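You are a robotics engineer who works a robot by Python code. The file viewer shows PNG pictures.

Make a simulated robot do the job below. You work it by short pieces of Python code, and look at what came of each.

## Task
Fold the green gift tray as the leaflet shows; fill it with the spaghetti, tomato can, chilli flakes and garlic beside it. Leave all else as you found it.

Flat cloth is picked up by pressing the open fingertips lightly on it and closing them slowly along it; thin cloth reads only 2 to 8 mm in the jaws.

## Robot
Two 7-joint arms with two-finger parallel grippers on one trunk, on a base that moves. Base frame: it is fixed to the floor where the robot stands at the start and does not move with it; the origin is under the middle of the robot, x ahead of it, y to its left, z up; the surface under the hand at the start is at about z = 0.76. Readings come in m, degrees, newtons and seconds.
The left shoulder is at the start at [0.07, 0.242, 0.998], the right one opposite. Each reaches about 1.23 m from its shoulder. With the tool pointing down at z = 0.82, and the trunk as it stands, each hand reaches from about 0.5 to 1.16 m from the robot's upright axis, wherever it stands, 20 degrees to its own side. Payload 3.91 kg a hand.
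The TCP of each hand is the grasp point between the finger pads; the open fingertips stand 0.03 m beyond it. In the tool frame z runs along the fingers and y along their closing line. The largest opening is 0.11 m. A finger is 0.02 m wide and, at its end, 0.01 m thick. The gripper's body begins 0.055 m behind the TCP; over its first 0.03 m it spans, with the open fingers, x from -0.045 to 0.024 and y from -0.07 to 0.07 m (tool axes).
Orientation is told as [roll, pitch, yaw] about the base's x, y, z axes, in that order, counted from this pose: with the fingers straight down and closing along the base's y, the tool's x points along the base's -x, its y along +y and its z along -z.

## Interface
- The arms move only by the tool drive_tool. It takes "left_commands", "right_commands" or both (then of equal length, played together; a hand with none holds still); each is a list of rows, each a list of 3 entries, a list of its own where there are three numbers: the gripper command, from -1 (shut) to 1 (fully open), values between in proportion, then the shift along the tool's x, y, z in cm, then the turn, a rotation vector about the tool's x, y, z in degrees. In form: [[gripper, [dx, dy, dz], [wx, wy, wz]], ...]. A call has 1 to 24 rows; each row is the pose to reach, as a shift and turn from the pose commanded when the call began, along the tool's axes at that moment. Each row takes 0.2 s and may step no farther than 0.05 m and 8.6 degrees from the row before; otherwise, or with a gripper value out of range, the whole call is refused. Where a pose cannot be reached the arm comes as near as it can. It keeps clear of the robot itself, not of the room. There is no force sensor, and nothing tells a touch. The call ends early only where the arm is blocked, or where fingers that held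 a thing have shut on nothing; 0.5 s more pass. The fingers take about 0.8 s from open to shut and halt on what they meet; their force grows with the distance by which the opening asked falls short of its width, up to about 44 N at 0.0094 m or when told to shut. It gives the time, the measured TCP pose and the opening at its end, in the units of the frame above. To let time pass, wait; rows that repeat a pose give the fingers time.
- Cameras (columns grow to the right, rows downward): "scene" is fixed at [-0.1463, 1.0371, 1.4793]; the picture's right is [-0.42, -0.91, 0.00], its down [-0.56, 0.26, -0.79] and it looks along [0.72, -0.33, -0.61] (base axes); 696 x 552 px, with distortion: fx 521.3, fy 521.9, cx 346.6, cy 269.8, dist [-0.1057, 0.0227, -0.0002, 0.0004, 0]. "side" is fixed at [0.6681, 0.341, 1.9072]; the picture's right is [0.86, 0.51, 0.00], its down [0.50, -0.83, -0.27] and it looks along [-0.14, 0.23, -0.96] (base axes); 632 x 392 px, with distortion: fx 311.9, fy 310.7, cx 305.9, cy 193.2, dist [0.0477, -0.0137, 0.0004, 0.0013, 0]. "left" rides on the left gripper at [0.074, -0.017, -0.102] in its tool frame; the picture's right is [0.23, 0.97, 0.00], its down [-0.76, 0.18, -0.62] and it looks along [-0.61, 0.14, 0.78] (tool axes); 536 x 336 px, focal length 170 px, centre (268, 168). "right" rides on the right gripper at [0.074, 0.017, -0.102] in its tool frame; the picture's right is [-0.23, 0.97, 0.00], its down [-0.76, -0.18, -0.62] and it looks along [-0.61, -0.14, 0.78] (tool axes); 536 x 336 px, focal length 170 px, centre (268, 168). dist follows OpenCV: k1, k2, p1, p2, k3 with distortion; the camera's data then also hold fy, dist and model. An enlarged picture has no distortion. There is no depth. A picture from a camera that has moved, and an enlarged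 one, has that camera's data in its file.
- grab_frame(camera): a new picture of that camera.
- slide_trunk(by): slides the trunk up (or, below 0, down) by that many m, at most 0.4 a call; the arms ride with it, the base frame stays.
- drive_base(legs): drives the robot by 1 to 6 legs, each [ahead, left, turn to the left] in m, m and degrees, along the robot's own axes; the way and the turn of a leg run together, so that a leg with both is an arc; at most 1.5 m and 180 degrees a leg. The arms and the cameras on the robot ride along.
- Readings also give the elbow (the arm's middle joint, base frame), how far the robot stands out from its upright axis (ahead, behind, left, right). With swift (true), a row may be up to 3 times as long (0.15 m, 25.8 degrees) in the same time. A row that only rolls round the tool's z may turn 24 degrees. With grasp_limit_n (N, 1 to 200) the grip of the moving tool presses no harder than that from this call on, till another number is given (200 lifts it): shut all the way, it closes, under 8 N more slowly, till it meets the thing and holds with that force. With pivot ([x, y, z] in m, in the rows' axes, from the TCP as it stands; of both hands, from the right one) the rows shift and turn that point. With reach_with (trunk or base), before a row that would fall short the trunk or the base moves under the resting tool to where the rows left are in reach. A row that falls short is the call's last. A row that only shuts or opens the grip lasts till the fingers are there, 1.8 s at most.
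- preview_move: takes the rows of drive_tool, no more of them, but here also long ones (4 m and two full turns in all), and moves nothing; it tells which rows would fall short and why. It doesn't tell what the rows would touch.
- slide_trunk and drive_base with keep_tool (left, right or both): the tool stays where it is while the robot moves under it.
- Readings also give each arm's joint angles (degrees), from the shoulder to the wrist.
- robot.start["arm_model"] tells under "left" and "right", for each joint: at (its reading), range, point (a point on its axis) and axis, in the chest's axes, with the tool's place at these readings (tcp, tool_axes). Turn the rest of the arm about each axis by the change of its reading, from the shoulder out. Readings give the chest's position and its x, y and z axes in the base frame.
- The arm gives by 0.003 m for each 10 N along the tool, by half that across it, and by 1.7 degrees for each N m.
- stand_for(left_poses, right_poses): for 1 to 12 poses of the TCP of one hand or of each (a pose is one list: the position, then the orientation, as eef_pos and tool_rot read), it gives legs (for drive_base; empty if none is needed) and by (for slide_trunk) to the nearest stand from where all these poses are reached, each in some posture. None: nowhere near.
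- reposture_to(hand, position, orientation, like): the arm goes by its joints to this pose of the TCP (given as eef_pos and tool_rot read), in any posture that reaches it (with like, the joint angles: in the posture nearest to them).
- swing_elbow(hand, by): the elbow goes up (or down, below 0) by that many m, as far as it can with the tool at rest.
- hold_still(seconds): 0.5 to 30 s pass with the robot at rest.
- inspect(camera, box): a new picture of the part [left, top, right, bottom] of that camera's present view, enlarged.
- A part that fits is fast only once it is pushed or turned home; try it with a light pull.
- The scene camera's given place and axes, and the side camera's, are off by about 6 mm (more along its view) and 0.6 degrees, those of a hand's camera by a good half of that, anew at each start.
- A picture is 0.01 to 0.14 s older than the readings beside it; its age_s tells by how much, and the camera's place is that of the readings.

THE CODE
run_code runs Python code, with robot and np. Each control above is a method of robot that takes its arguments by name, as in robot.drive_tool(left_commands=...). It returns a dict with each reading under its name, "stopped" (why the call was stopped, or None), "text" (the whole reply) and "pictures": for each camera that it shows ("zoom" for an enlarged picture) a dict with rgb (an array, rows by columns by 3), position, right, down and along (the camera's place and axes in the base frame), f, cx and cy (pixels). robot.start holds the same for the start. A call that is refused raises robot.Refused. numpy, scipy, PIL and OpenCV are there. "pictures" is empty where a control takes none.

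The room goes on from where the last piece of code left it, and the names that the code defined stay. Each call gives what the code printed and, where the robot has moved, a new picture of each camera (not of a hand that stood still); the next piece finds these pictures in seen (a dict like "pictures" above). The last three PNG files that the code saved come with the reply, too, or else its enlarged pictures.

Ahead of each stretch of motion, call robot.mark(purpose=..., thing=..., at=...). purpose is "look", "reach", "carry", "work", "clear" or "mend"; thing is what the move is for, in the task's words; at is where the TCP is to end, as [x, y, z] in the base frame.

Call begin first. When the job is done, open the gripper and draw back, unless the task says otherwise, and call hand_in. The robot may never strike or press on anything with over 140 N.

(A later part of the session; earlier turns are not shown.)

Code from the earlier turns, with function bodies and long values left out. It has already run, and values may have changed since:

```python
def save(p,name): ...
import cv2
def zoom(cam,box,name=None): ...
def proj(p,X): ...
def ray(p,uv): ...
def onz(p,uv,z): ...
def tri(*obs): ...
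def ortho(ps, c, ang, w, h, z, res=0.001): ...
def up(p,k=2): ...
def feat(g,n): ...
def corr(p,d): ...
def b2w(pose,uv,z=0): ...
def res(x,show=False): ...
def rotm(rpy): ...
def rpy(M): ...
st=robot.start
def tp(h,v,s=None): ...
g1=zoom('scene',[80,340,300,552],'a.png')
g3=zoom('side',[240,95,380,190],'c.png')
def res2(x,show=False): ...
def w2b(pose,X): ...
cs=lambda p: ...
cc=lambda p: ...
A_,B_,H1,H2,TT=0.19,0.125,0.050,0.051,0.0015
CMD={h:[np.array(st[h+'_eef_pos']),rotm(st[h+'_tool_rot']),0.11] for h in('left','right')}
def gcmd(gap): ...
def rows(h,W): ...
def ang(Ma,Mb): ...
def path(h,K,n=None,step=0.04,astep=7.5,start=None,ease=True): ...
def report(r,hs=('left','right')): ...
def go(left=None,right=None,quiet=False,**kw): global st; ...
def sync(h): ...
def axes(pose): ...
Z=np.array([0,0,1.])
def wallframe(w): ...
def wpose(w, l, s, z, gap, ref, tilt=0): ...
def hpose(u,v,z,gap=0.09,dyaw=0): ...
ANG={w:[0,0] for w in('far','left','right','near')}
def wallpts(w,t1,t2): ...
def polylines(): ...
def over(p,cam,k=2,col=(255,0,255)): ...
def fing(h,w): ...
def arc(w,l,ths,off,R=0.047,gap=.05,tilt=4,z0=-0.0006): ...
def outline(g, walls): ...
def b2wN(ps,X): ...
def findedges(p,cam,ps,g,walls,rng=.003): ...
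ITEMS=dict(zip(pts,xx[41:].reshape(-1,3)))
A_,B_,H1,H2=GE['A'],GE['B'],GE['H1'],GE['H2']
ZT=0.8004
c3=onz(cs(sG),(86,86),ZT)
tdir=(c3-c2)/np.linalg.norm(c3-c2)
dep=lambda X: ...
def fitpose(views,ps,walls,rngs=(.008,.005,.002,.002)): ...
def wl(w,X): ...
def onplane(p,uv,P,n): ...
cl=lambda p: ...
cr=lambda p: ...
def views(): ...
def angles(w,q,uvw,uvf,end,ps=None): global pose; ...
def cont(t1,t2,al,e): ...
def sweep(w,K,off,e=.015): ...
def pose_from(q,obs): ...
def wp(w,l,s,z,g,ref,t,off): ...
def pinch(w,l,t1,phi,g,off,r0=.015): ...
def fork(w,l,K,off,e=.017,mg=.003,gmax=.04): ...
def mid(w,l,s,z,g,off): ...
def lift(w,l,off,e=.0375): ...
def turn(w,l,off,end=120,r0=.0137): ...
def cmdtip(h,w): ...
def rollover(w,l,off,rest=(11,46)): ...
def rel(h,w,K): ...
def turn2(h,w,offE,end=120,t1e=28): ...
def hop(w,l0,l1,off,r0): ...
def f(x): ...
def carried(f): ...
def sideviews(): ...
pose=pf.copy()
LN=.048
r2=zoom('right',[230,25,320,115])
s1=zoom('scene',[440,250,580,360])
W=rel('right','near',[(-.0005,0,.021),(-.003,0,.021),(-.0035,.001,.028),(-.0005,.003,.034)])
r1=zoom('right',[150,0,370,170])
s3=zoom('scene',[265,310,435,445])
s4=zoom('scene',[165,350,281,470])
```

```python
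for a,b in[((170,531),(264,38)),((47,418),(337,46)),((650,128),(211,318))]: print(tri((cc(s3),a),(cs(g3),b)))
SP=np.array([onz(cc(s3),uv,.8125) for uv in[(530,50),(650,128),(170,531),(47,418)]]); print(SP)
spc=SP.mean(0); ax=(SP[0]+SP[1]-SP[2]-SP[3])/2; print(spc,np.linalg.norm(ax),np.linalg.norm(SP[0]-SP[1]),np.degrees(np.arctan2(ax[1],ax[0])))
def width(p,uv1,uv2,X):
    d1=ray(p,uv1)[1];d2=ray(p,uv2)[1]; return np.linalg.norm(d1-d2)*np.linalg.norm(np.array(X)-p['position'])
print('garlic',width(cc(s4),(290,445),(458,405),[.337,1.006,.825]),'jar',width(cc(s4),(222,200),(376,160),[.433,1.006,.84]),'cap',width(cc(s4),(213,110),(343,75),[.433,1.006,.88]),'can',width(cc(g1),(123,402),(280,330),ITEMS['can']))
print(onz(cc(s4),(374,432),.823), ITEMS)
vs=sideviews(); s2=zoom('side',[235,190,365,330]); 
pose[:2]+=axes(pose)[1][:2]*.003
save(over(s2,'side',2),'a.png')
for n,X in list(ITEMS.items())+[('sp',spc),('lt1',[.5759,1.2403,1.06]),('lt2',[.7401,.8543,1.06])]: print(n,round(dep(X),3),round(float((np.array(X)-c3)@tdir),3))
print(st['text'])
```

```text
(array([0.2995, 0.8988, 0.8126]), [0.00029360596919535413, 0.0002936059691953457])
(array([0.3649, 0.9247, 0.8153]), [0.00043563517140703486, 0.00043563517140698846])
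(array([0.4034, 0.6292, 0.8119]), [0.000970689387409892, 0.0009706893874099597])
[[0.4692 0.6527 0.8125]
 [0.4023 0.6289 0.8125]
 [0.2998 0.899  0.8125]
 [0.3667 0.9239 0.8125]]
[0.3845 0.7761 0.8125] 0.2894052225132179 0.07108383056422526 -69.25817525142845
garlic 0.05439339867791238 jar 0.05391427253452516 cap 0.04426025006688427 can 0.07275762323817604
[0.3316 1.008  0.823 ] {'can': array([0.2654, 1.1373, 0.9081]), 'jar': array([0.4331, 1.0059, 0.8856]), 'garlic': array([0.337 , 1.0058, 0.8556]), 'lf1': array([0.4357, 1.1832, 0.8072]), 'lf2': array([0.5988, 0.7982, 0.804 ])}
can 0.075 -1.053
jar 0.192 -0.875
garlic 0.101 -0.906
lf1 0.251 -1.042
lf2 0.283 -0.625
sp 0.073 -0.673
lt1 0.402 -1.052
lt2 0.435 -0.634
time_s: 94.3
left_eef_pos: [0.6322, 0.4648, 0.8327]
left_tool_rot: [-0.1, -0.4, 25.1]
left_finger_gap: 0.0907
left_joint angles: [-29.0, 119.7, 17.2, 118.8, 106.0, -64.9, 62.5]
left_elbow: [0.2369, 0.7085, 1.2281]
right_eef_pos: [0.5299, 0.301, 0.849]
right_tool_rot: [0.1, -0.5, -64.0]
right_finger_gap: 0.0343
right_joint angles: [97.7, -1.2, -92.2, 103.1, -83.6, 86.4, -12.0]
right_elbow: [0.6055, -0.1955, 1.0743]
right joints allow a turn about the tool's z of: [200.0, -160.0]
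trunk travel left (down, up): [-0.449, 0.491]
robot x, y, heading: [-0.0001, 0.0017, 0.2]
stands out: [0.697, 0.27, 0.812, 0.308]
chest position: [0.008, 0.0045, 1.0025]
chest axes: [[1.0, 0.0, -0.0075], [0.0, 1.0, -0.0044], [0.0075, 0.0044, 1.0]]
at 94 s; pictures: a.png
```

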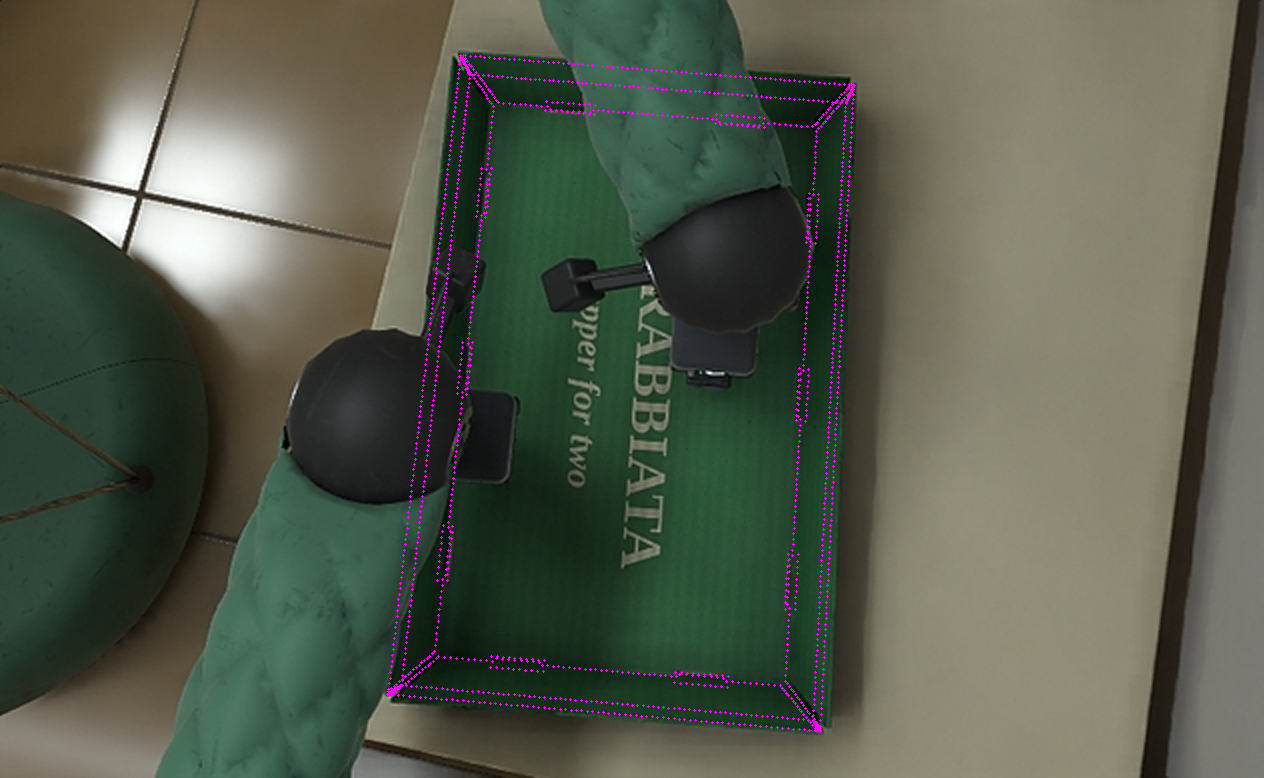

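```python
pose[:2]+=axes(pose)[0][:2]*-.001; pose[2]=26.1
U,V=axes(pose)
CMD['left'][0]=CMD['left'][0]-V*.002-Z*.0025
def P(xy,ztip,yaw,g): return [np.array([xy[0],xy[1],ZT+ztip+.03]),rotm([0,0,yaw]),g]
pl_=CMD['left'][0]
KL=[P(pl_,.03,25,.09),P(pl_-U*.025,.09,14,.095),P(spc+U*.04,.085,-62,.105),P(spc,.045,-69.3,.105),P(spc,.003,-69.3,.105)]
pr=CMD['right'][0]
KR=[P(pr,.055,-64,.042),P(pr+U*.02,.095,-64,.06),P((.56,.03),.15,-64,.11)]
WL=path('left',KL,astep=8.2); WR=path('right',KR,11)
print(len(WL),robot.preview_move(left_commands=rows('left',WL),right_commands=rows('right',WR+[WR[-1]]*(len(WL)-11)))['text'])
for w_ in WL[:9]: print([np.round(w2b(pose,w_[0]+w_[1]@np.array([0,sg*(w_[2]/2+.005),.03]))*1000).tolist() for sg in(1,-1)])
robot.mark(purpose='reach',thing='spaghetti',at=WL[-1][0].tolist())
r=go(left=WL,right=WR)
s2=zoom('side',[235,190,365,330]);save(up(s2),'a.png')
```

```text
16 every row is in reach
[[-107.0, 48.0, 13.0], [-7.0, 46.0, 13.0]]
[[-112.0, 52.0, 51.0], [-10.0, 43.0, 51.0]]
[[-129.0, 57.0, 85.0], [-27.0, 38.0, 85.0]]
[[-150.0, 62.0, 87.0], [-50.0, 28.0, 87.0]]
[[-176.0, 63.0, 87.0], [-80.0, 15.0, 87.0]]
[[-205.0, 60.0, 87.0], [-116.0, -2.0, 87.0]]
[[-236.0, 55.0, 86.0], [-157.0, -19.0, 86.0]]
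[[-269.0, 49.0, 86.0], [-199.0, -37.0, 86.0]]
[[-300.0, 42.0, 86.0], [-242.0, -53.0, 86.0]]
left pos [0.384  0.7737 0.8354] rot [0.5, -0.2, -69.2] gap 0.1049 | blank [-0.4422 -0.0377  0.032 ] err mm(u,v,z) [ 2.  -1.5  2. ] rot err [-0.5 -0.2 -0.1] q [-54.2, 63.0, 71.7, 116.7, 81.8, -108.7, -68.3]
right pos [0.5598 0.0343 0.9856] rot [-0.2, -0.4, -63.9] gap 0.1089 | blank [ 0.2991 -0.2051  0.1822] err mm(u,v,z) [-3.9  1.7  5.2] rot err [ 0.2 -0.4 -0.1] q [103.5, 28.4, -83.2, 120.7, -73.3, 95.5, -22.3]
t 99.5 stopped None
at 100 s; pictures: scene, right, left, side, a.png
```

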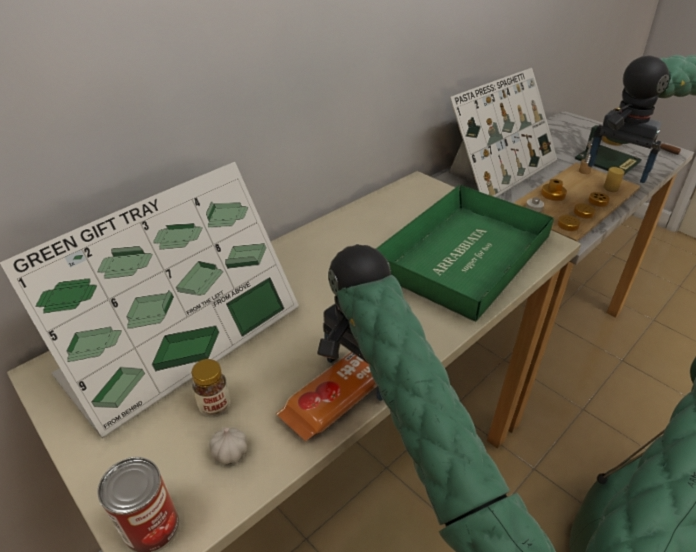

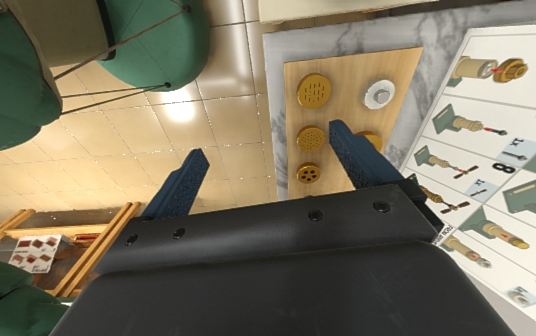

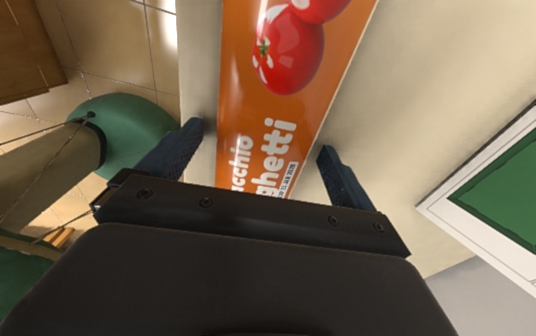

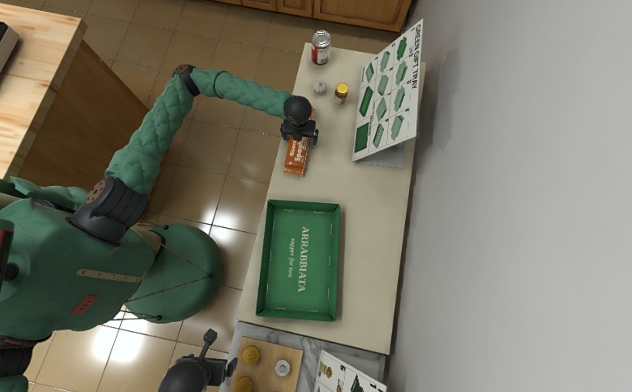

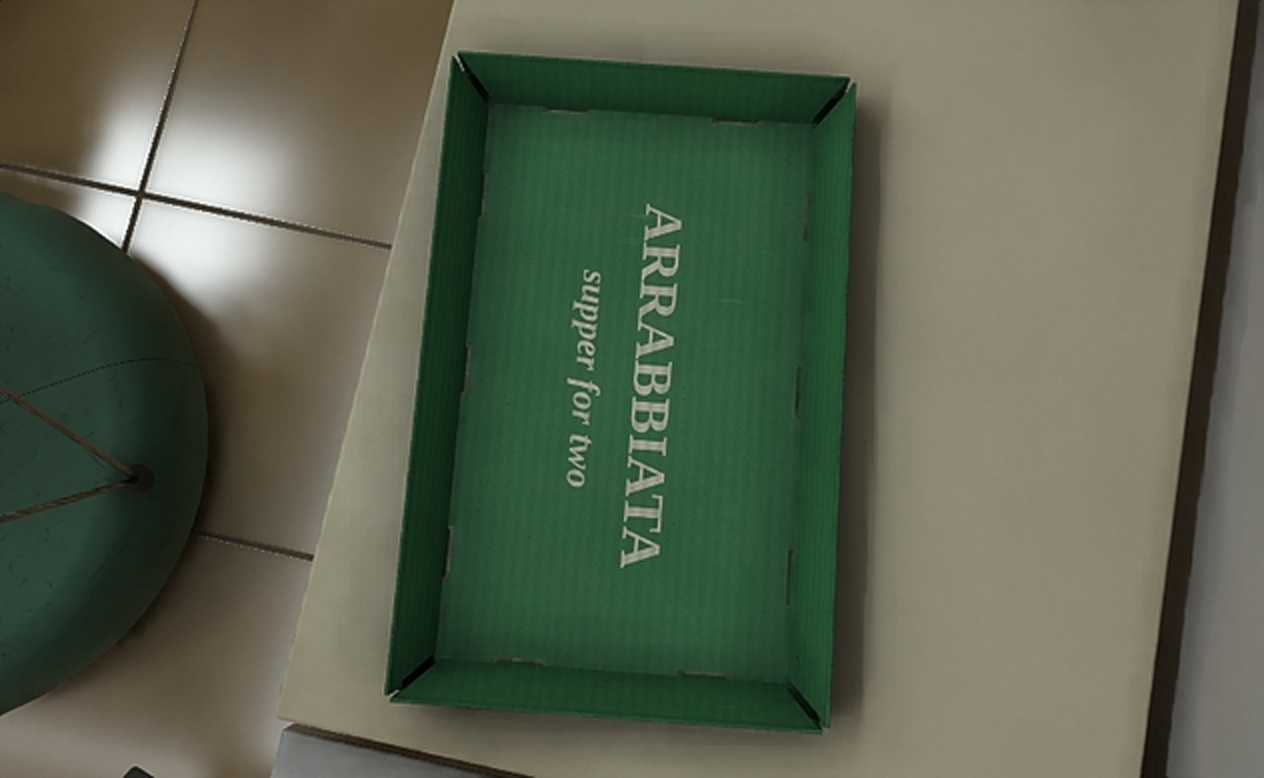

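```python
s1=zoom('scene',[370,175,565,330]);save(over(s1,'scene',2),'a.png')
cs_=np.array([onz(cs(s2),np.array(uv)/2,pose[3]-TT+H1) for uv in[(452,51),(858,78),(830,734),(383,701)]])
print(np.linalg.norm(cs_[0]-cs_[1]),np.linalg.norm(cs_[2]-cs_[3]),2*B_+.0032,np.linalg.norm(cs_[1]-cs_[2]),np.linalg.norm(cs_[0]-cs_[3]),2*A_+.0032,cs_.mean(0),pose)
p0,M0,_=CMD['left']; p1=p0+axes(pose)[1]*.002-Z*.002
r=go(left=[[p1,M0,.08],[p1,M0,0]],grasp_limit_n=25)
```

```text
0.2535126760072953 0.2533233414484951 0.25147481939136174 0.3807005192295752 0.38097636960834846 0.38107777921958674 [0.6133 0.3926 0.8522] [ 0.6124  0.3932 26.1     0.8034]
left pos [0.386  0.7741 0.8331] rot [0.3, 0.0, -69.3] gap 0.0769 | blank [-0.4417 -0.0357  0.0297] err mm(u,v,z) [ 2.5 -1.5  1.7] rot err [-0.3 -0.   0. ] q [-54.2, 63.2, 71.3, 116.4, 81.7, -108.5, -68.4]
right pos [0.5599 0.0344 0.9854] rot [-0.3, -0.4, -63.9] gap 0.1089 | blank [ 0.2991 -0.205   0.182 ] err mm(u,v,z) [-4.   1.8  5. ] rot err [ 0.3 -0.4 -0.1] q [103.5, 28.4, -83.2, 120.7, -73.3, 95.5, -22.2]
t 101.4 stopped None
at 101 s; pictures: scene, left, side, a.png
```

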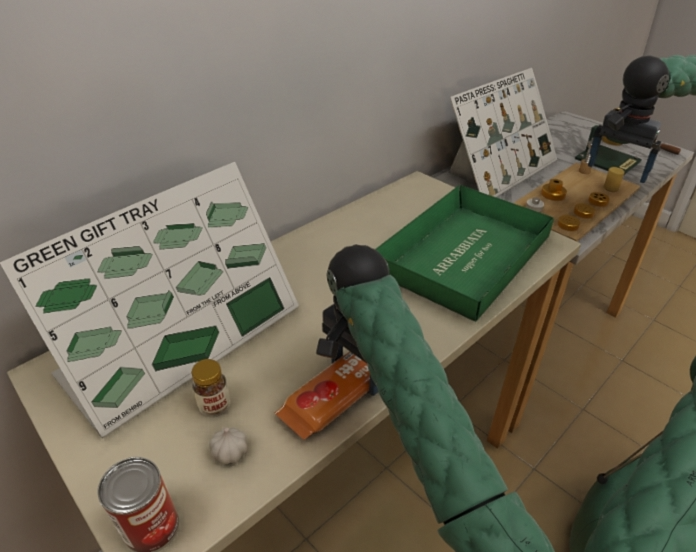

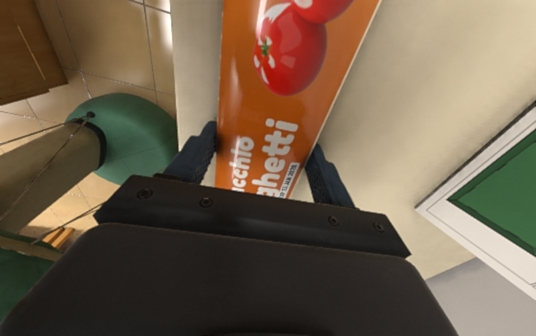

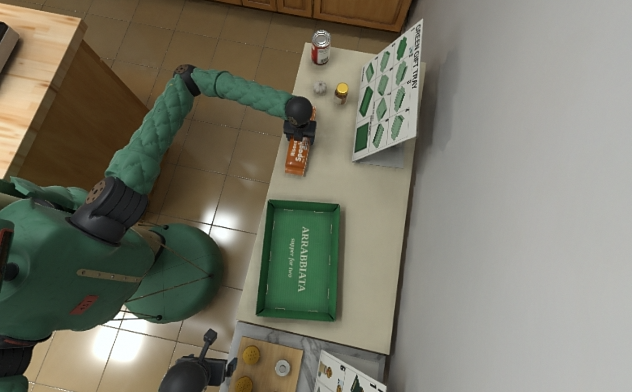

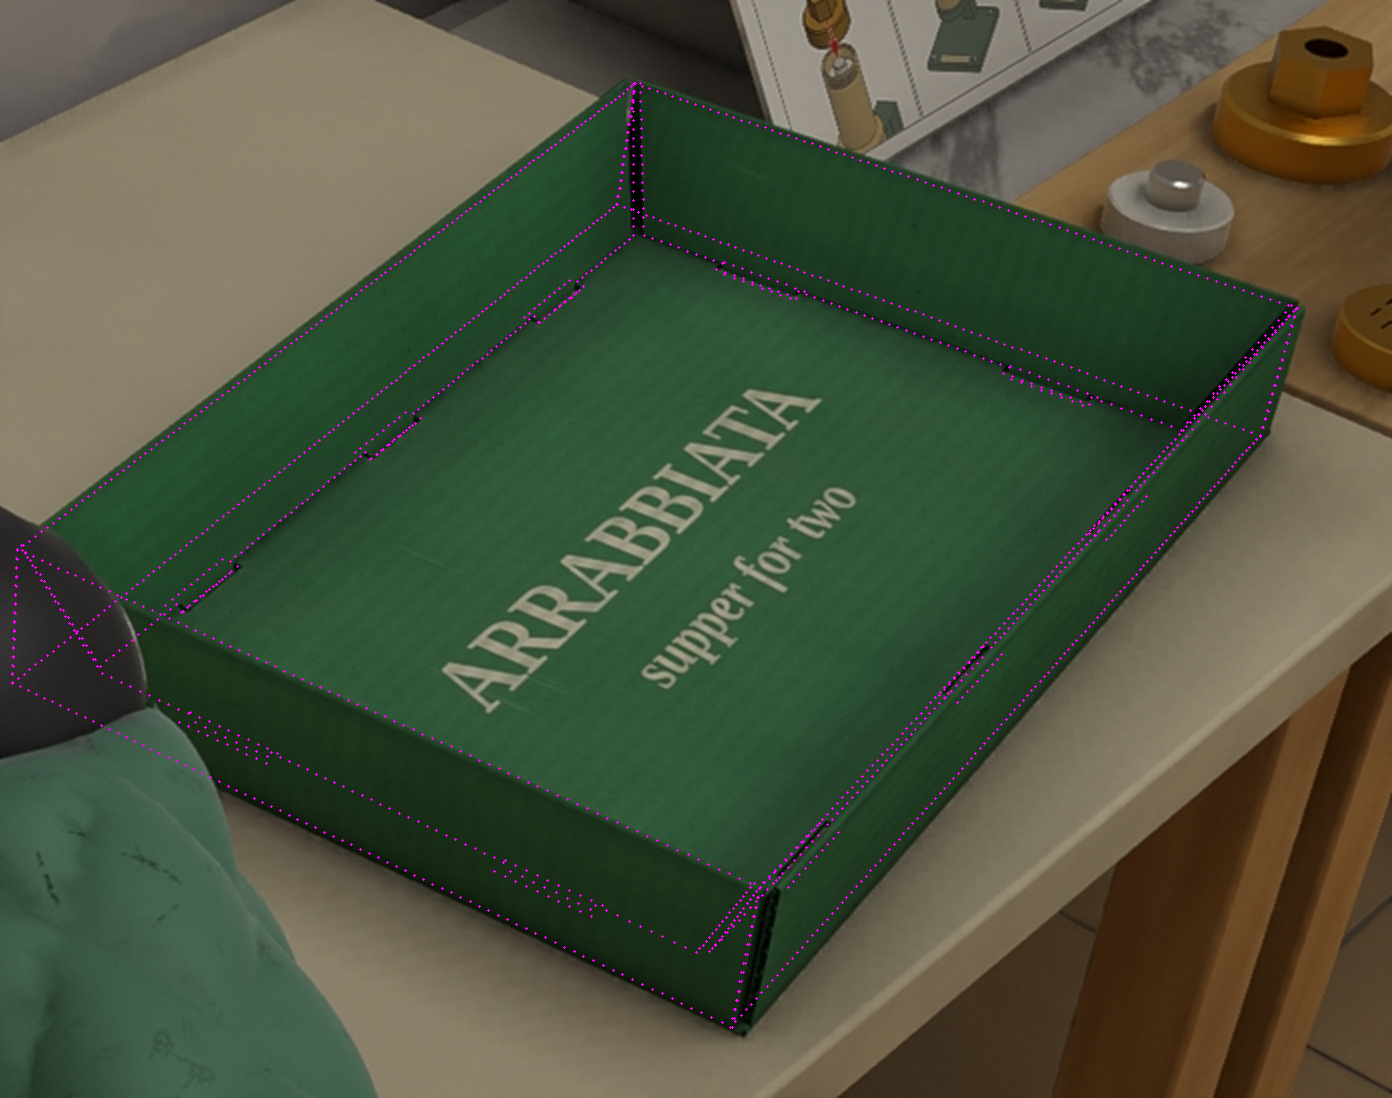

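```python
pose=np.array([.613,.3928,26.1,.8034]); U,V=axes(pose); YW=pose[2]-90
p0=CMD['left'][0]; z0=p0[2]-.03-ZT; tg=b2w(pose,(-.001,-.0385))
K=[P(p0,.04,-69.3,0),P(p0+U*.045,.095,-68.5,0),P(tg-U*.04,.095,YW,0),P(tg,.06,YW,0),P(tg,z0+.012,YW,0)]
W=path('left',K,step=.042)+[P(tg,z0+.0045,YW,0),P(tg,z0+.0025,YW,0)]
print(len(W),robot.preview_move(left_commands=rows('left',W))['text'])
robot.mark(purpose='carry',thing='spaghetti',at=W[-1][0].tolist())
r=go(left=W)
s2=zoom('side',[235,190,365,330]);save(up(s2),'a.png')
```

```text
17 every row is in reach
left pos [0.5793 0.3766 0.8359] rot [0.3, 0.0, -64.1] gap 0.0769 | blank [-0.0003 -0.0374  0.0325] err mm(u,v,z) [0.7 1.1 2. ] rot err [-0.3 -0.   0.2] q [-47.1, 110.6, 44.5, 128.8, 97.5, -77.8, -11.1]
right pos [0.5597 0.0346 0.9855] rot [-0.2, -0.5, -63.9] gap 0.1089 | blank [ 0.2982 -0.2055  0.1821] err mm(u,v,z) [-4.3  1.8  5.1] rot err [ 0.2 -0.5 -0.1] q [103.6, 28.2, -83.2, 121.0, -73.3, 95.5, -21.9]
t 105.3 stopped None
at 105 s; pictures: scene, left, side, a.png
```

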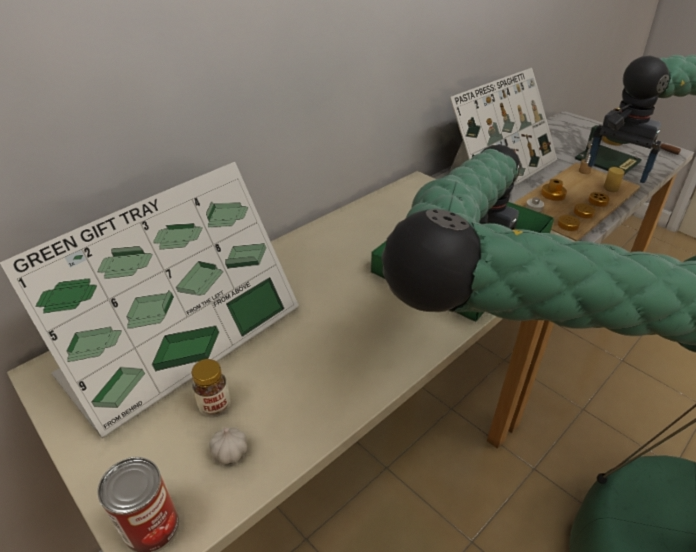

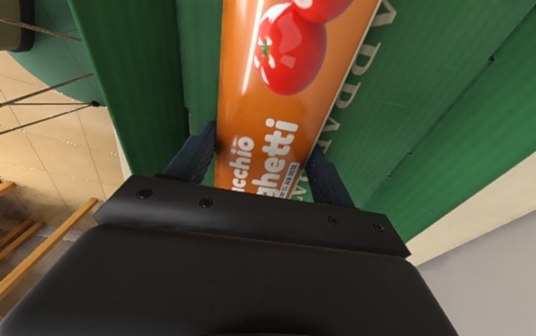

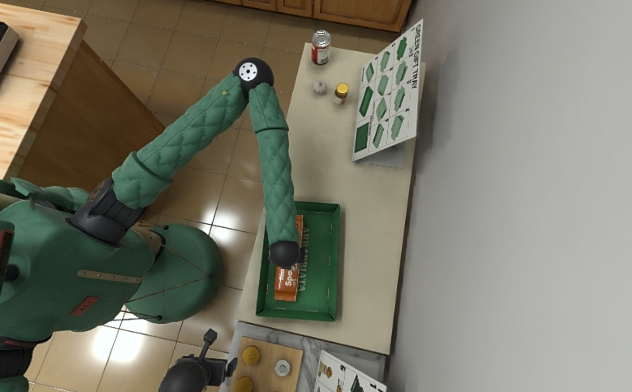

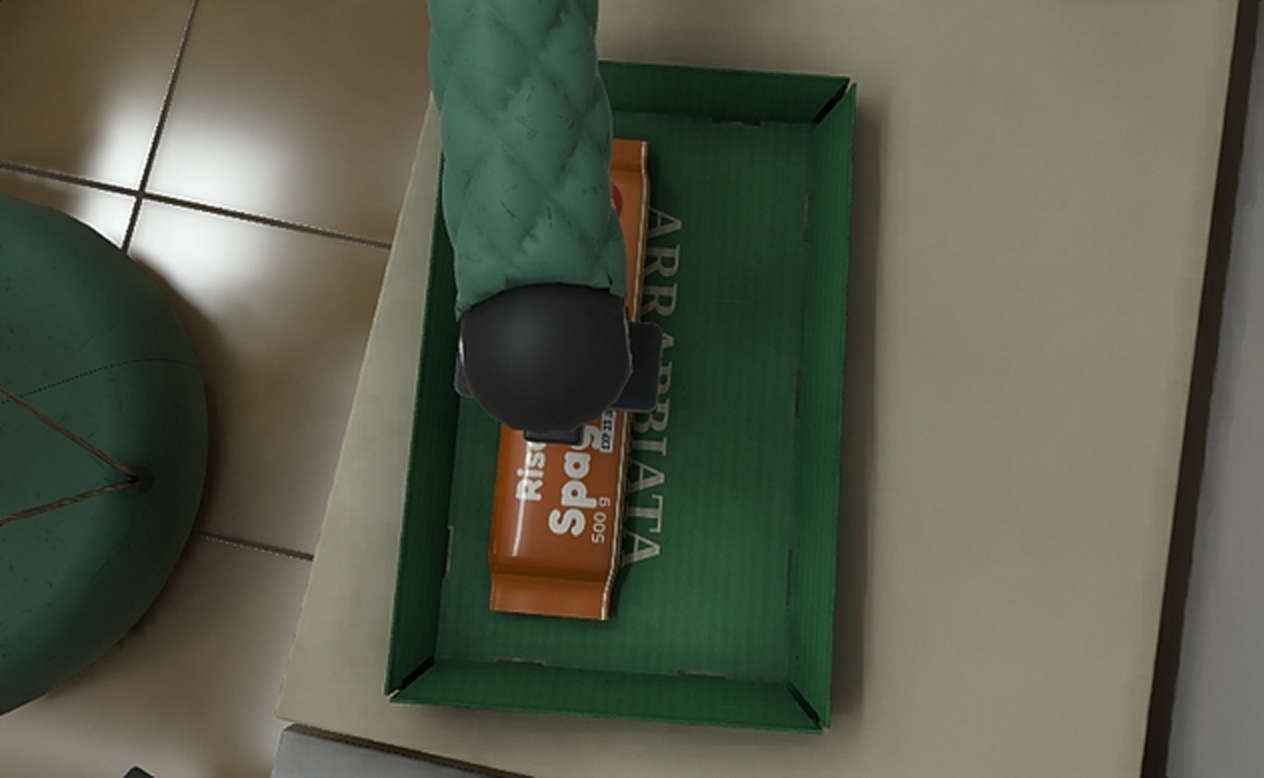

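```python
p0=CMD['left'][0]; z0=p0[2]-.03-ZT; can=np.array([.2645,1.138,0])
robot.mark(purpose='clear',thing='spaghetti',at=p0.tolist())
go(left=[P(p0,z0,YW,.093)],quiet=True)
K=[P(p0,.05,YW,.093),P(p0-U*.05,.11,YW,.097),P(can+tdir*.05,.145,YW,.108),P(can,.115,YW,.108),P(can,.054,YW,.108)]
W=path('left',K,step=.047)
print(len(W),robot.preview_move(left_commands=rows('left',W[::2]+W[-1:]))['text'])
robot.mark(purpose='reach',thing='tomato can',at=W[-1][0].tolist())
r=go(left=W); print(st['left_elbow'])
```

```text
22 left hand would fall short: row 8, 9, 10 (row 8: joint 1, 6 at its end (1 is at the shoulder); short by 0.094 m and 1.0 degrees; another posture of the arm reaches the last pose; with reach_with the robot looks for a place from which the rows are in reach)
left pos [0.3789 0.8282 0.9721] rot [0.8, -0.2, -64.0] gap 0.1049 | blank [-0.494  -0.0187  0.1687] err mm(u,v,z) [328.5 -33.6  87.7] rot err [-0.8 -0.2  0.1] q [-66.3, 69.4, 93.3, 107.8, 89.4, -115.6, -67.2]
right pos [0.5598 0.0344 0.9855] rot [-0.2, -0.4, -63.9] gap 0.1089 | blank [ 0.2984 -0.2054  0.1821] err mm(u,v,z) [-4.   1.8  5.1] rot err [ 0.2 -0.4 -0.1] q [103.5, 28.4, -83.2, 120.8, -73.3, 95.5, -22.3]
t 110.0 stopped None
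[-0.0731, 0.7612, 0.9443]
at 110 s; pictures: scene, left, side
```

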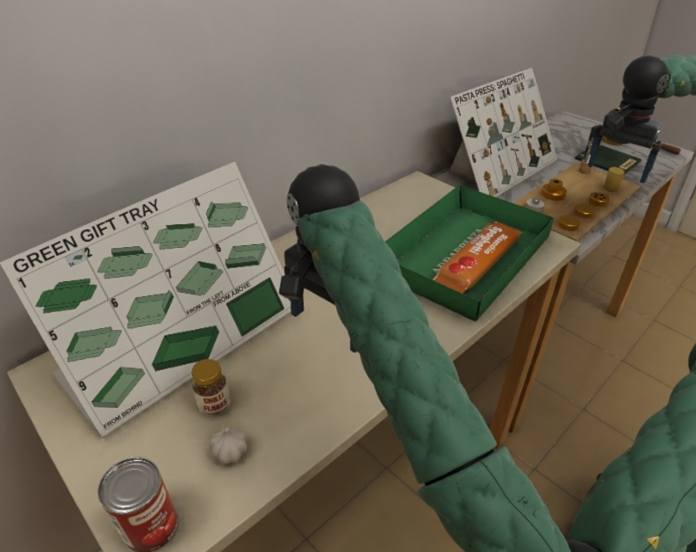

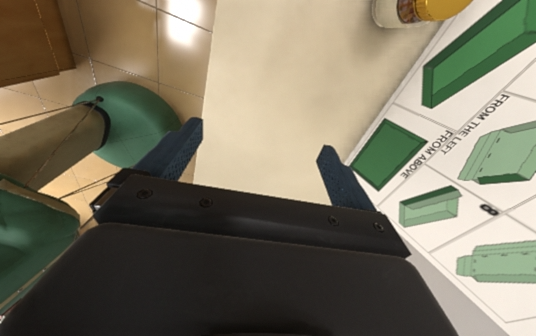

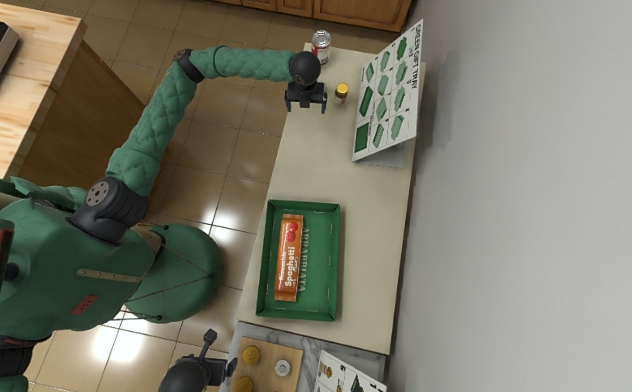

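```python
print(st['text'].split('chest axes')[1])
robot.mark(purpose='reach',thing='tomato can',at=W[-1][0].tolist())
r=robot.slide_trunk(by=.14,keep_tool='left'); st=r; print(r['text'])
sync('left'); sync('right'); CMD['left'][2]=.108
K=[P(can+tdir*.05,.143,YW,.108),P(can,.118,YW,.108)]
W=path('left',K,step=.047)
print(len(W),robot.preview_move(left_commands=rows('left',W+[P(can,.054,YW,.108)]))['text'])
```

```text
: [[1.0, 0.0, -0.0058], [-0.0001, 1.0, -0.0043], [0.0058, 0.0043, 1.0]]
time_s: 112.8
left_eef_pos: [0.3792, 0.8278, 0.9723]
left_tool_rot: [0.7, -0.2, -63.9]
left_finger_gap: 0.1049
left_joint angles: [-66.7, 64.4, 79.5, 110.6, 84.1, -102.4, -68.7]
left_elbow: [-0.1113, 0.7449, 1.0595]
right_eef_pos: [0.5584, 0.033, 1.1236]
right_tool_rot: [-0.3, -0.4, -63.9]
right_finger_gap: 0.1089
right_joint angles: [104.0, 28.5, -83.4, 120.7, -72.9, 95.3, -22.4]
right_elbow: [0.5486, -0.4667, 1.2638]
trunk travel left (down, up): [-0.589, 0.351]
robot x, y, heading: [-0.0001, 0.0017, 0.2]
stands out: [0.648, 0.27, 0.912, 0.541]
chest position: [0.0061, 0.0037, 1.1412]
chest axes: [[1.0, 0.0, -0.0057], [0.0, 1.0, -0.0042], [0.0057, 0.0042, 1.0]]
9 every row is in reach
at 113 s; pictures: scene, right, side
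```

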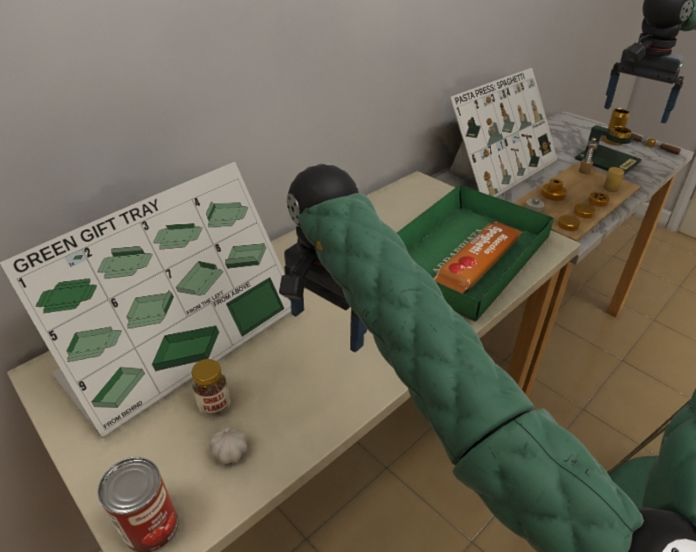

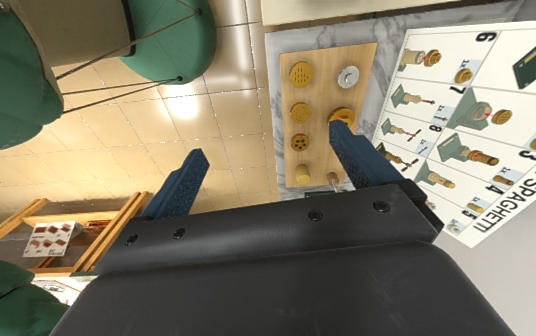

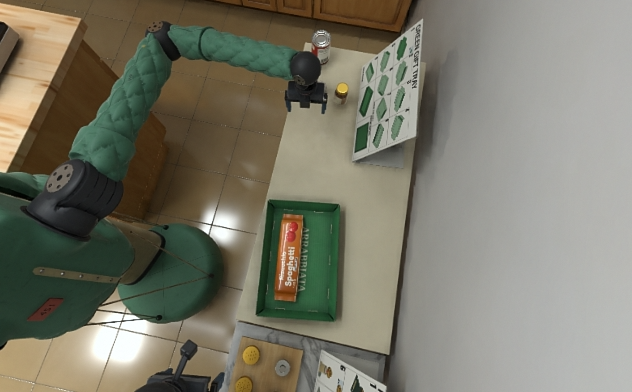

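```python
K=[P(can+tdir*.05,.143,YW,.108),P(can,.125,YW,.108)]
W=path('left',K,step=.047)
r=go(left=W); print(st['left_elbow'])
l1=robot.grab_frame(camera='left')['pictures']['left']; im=up(l1).copy()
for a in np.linspace(0,6.28,60):
    uv=proj(cl(l1),np.array([can[0]+.0365*np.cos(a),can[1]+.0365*np.sin(a),.908]))*2; cv2.circle(im,(int(uv[0]),int(uv[1])),1,(255,0,255),-1)
save(im,'a.png')
```

```text
left pos [0.2634 1.1376 0.9589] rot [0.1, -0.4, -64.0] gap 0.108 | blank [-0.8227  0.0137  0.1555] err mm(u,v,z) [-0.1 -1.2  3.5] rot err [-0.1 -0.4  0.1] q [-51.4, 68.5, 77.1, 66.8, 68.2, -105.2, -110.2]
right pos [0.5582 0.033  1.1235] rot [-0.2, -0.4, -63.9] gap 0.1089 | blank [ 0.299  -0.2075  0.3201] err mm(u,v,z) [-0.1 -0.2 -0.1] rot err [-0.1  0.  -0. ] q [103.8, 28.7, -83.5, 121.0, -73.2, 95.1, -22.4]
t 115.1 stopped None
[-0.0578, 0.7594, 1.0377]
at 115 s; pictures: scene, left, side, a.png
```

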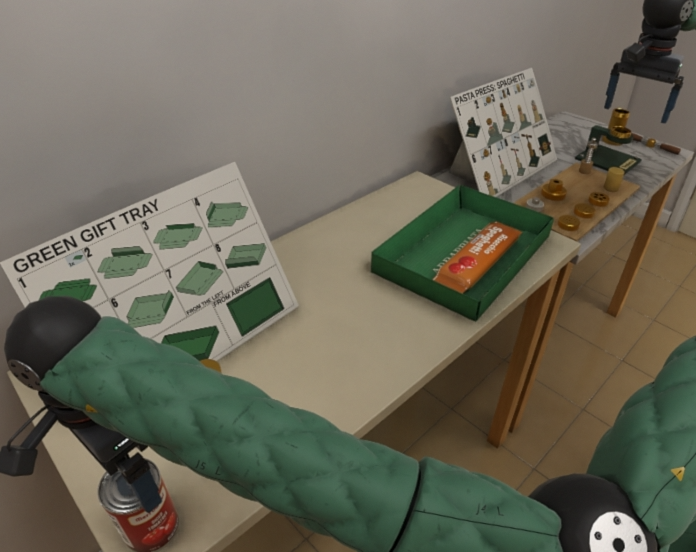

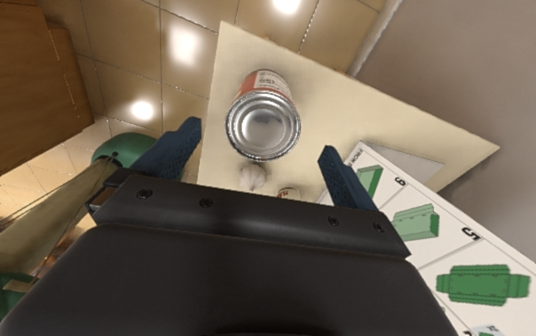

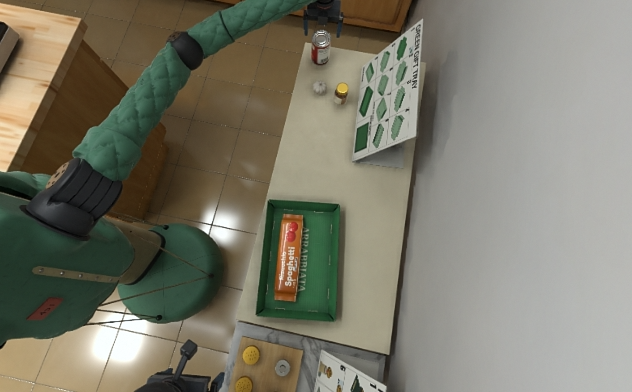

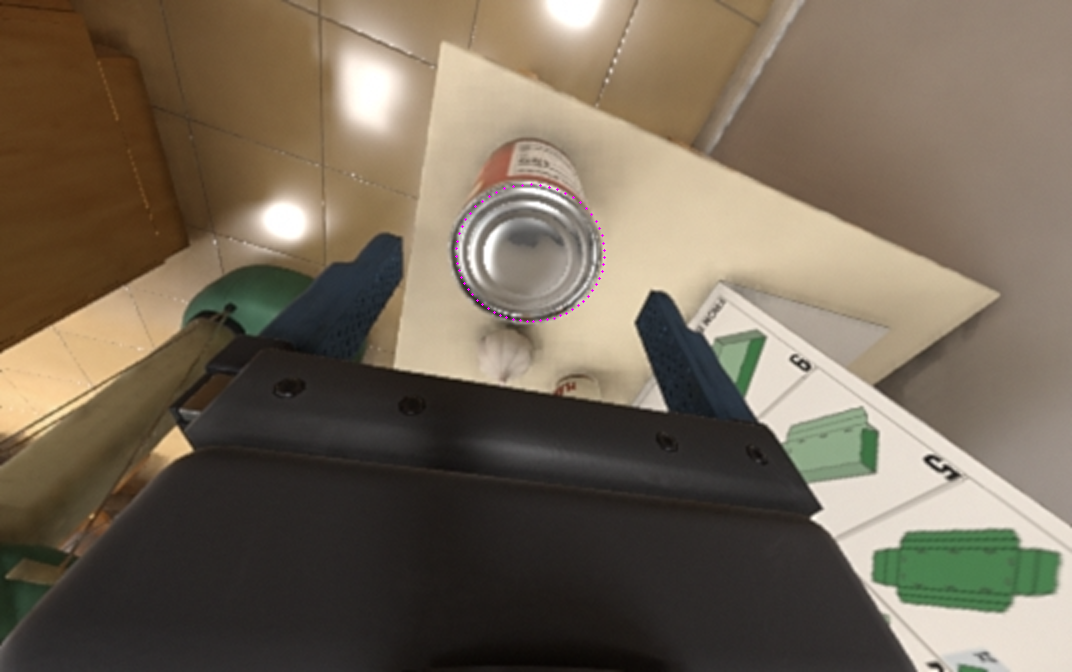

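```python
W=path('left',[P(can,.055,YW,.104)],3)+[P(can,.055,YW,0)]
r=go(left=W,grasp_limit_n=30)
def carry(tg,up_,zr=.003):
    p0=CMD['left'][0]; z0=p0[2]-.03-ZT; d=(tg-p0)*[1,1,0]; d/=np.linalg.norm(d)
    K=[P(p0,z0+up_*.5,YW,0),P(p0+d*.04,z0+up_,YW,0),P(tg-d*.045,z0+.085,YW,0),P(tg,z0+.055,YW,0),P(tg,z0+.013,YW,0)]
    return path('left',K,step=.046)+[P(tg,z0+zr+.002,YW,0),P(tg,z0+zr-.0005,YW,0)]
def reach_ok(W):
    t=robot.preview_move(left_commands=rows('left',W[::2]+W[-1:]))['text']; print(len(W),t); return t.startswith('every')
WC=carry(b2w(pose,(.105,.053)),.10); reach_ok(WC)
```

```text
left pos [0.2638 1.1377 0.8843] rot [0.1, -0.1, -63.9] gap 0.0748 | blank [-0.8226  0.0141  0.0809] err mm(u,v,z) [-0.  -0.8 -1.1] rot err [-0.1 -0.1 -0. ] q [-50.5, 66.7, 69.7, 66.3, 69.8, -98.4, -109.8]
right pos [0.5583 0.0334 1.1235] rot [-0.2, -0.4, -63.9] gap 0.1089 | blank [ 0.2987 -0.2072  0.3201] err mm(u,v,z) [-0.4  0.1 -0.1] rot err [-0.1  0.  -0. ] q [103.8, 28.7, -83.6, 120.9, -73.2, 95.1, -22.4]
t 117.8 stopped None
27 every row is in reach
at 118 s; pictures: scene, left, side
```

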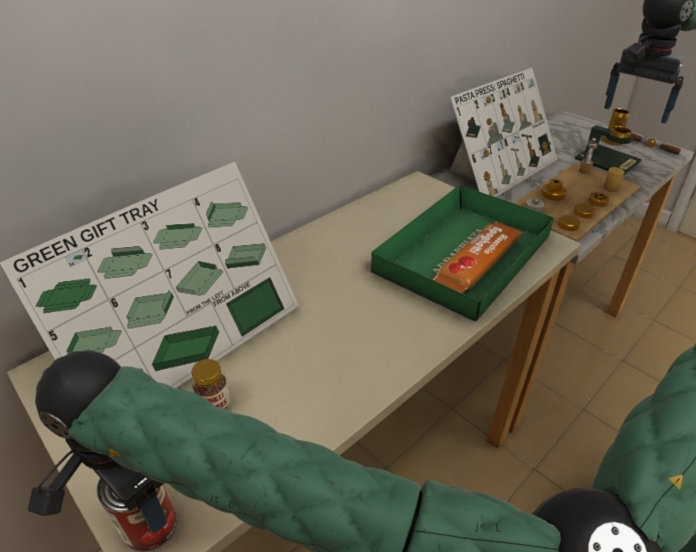

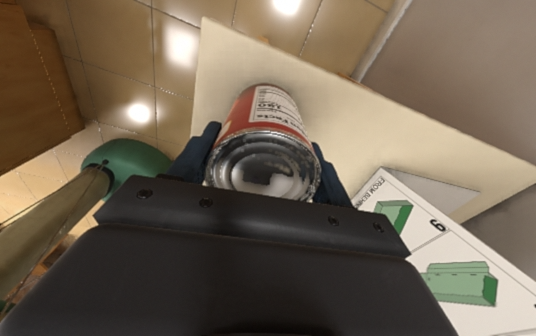

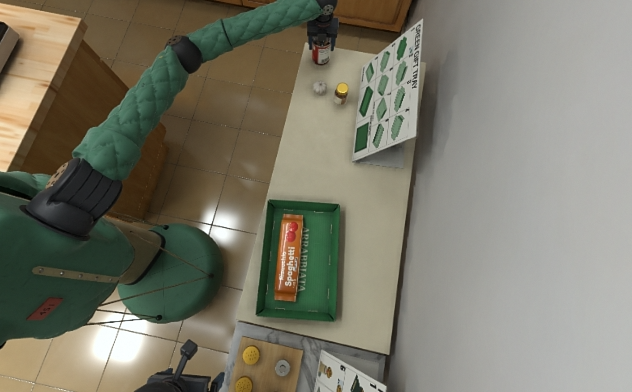

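```python
zg=st['left_eef_pos'][2]
robot.mark(purpose='carry',thing='tomato can',at=WC[-1][0].tolist())
r=go(left=WC[:24])
e=np.array(st['left_eef_pos'])-CMD['left'][0]
if np.linalg.norm(e)<.006 and st['left_finger_gap']>.06:
    dz=zg+.0025-e[2]-WC[-1][0][2]
    r=go(left=[[p-e*[1,1,0]+Z*dz,M,g] for p,M,g in WC[24:]]); print('above pick height',st['left_eef_pos'][2]-zg)
s2=zoom('side',[235,190,365,330]);save(s2,'a.png')
```

```text
left pos [0.7096 0.3222 0.9148] rot [0.0, -0.1, -64.0] gap 0.0748 | blank [0.1059 0.0557 0.1114] err mm(u,v,z) [0.9 2.7 0.9] rot err [ 0.  -0.1  0.1] q [-54.2, 130.3, 39.5, 113.4, 103.2, -61.9, -13.5]
right pos [0.5578 0.0325 1.1236] rot [-0.3, -0.5, -63.9] gap 0.1089 | blank [ 0.2993 -0.2081  0.3202] err mm(u,v,z) [ 0.2 -0.8  0. ] rot err [ 0.  -0.1  0. ] q [104.1, 28.2, -83.5, 121.2, -73.1, 95.1, -21.7]
t 123.8 stopped None
left pos [0.7038 0.3213 0.8887] rot [0.1, -0.1, -64.0] gap 0.0748 | blank [0.1042 0.0501 0.0853] err mm(u,v,z) [ 0.1 -0.2  2.8] rot err [-0.1 -0.1  0.1] q [-55.9, 130.7, 38.5, 113.7, 101.3, -59.7, -12.3]
right pos [0.5567 0.0312 1.1247] rot [-0.2, -0.4, -63.9] gap 0.1089 | blank [ 0.3    -0.2096  0.3213] err mm(u,v,z) [ 0.9 -2.3  1.1] rot err [-0.1  0.  -0. ] q [104.0, 28.2, -83.5, 121.2, -73.1, 95.1, -21.7]
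t 124.9 stopped None
above pick height 0.0044000000000000705
at 125 s; pictures: scene, left, side, a.png
```

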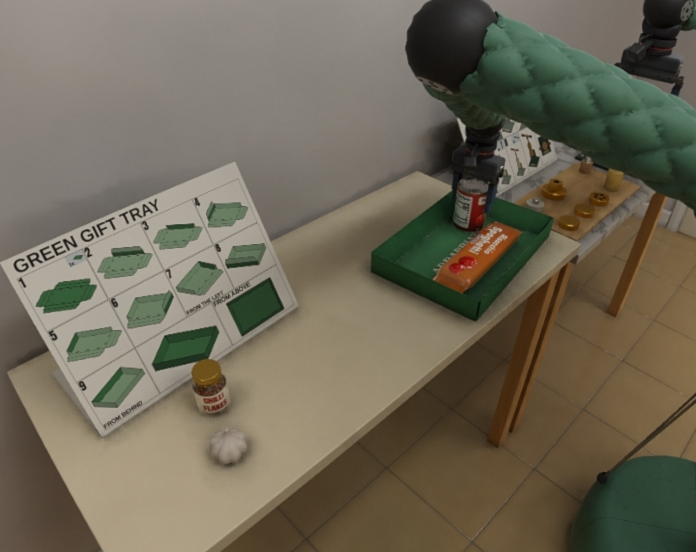

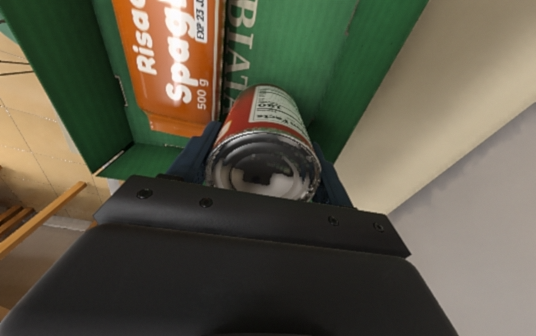

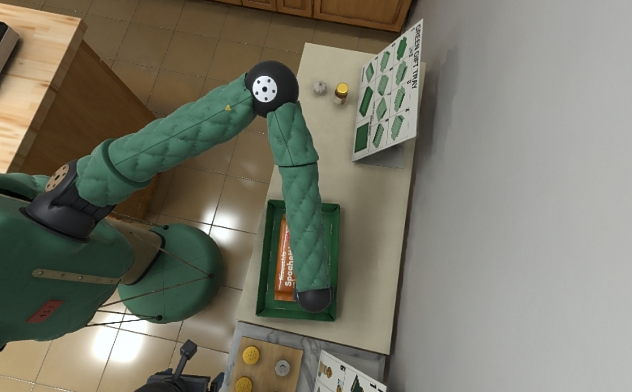

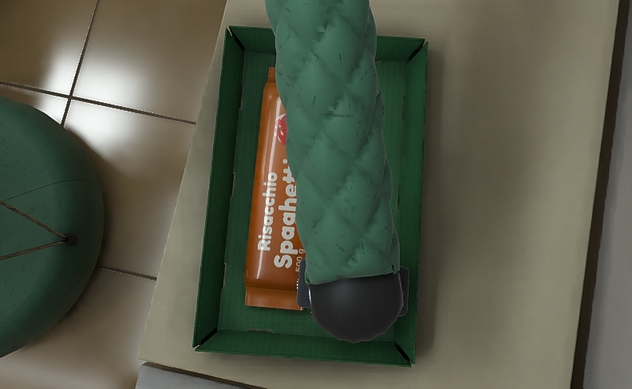

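```python
p0=CMD['left'][0]; z0=p0[2]-.03-ZT; jar=np.array([.432,1.006,0])
K=[P(p0-U*.004,z0+.04,YW,.098),P(p0-U*.07,.125,YW,.098),P(jar+U*.05,.12,YW,.084),P(jar,.10,YW,.082)]
W=path('left',K,step=.047,start=P(p0,z0,YW,.098))
if reach_ok(W+[P(jar,.025,YW,.08)]):
    robot.mark(purpose='clear',thing='tomato can',at=p0.tolist())
    go(left=[P(p0,z0,YW,.098)],quiet=True)
    robot.mark(purpose='reach',thing='chilli flakes',at=P(jar,.025,YW,.08)[0].tolist())
    r=go(left=W); print(st['left_elbow'])
    l1=zoom('left',[140,30,400,200]); im=up(l1).copy()
    for a in np.linspace(0,6.28,60):
        for c_,r_,z_ in((jar,.022,.8856),((.333,1.007),.027,.823)):
            uv=proj(cl(l1),np.array([c_[0]+r_*np.cos(a),c_[1]+r_*np.sin(a),z_]))*2; cv2.circle(im,(int(uv[0]),int(uv[1])),1,(255,0,255),-1)
    save(im,'a.png')
```

```text
19 every row is in reach
left pos [0.429  1.0068 0.9308] rot [0.0, -0.3, -64.0] gap 0.0817 | blank [-0.6323  0.1049  0.1274] err mm(u,v,z) [-2.  -2.3  0.4] rot err [ 0.  -0.3  0.1] q [-32.0, 69.7, 54.2, 81.2, 69.4, -106.2, -90.1]
right pos [0.5566 0.0316 1.1248] rot [-0.2, -0.4, -63.9] gap 0.1089 | blank [ 0.2996 -0.2096  0.3214] err mm(u,v,z) [ 0.5 -2.2  1.2] rot err [-0.1  0.  -0. ] q [103.8, 28.6, -83.5, 121.0, -73.1, 95.1, -22.2]
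t 130.7 stopped None
[0.0036, 0.7589, 0.9998]
at 131 s; pictures: scene, left, side, a.png
```

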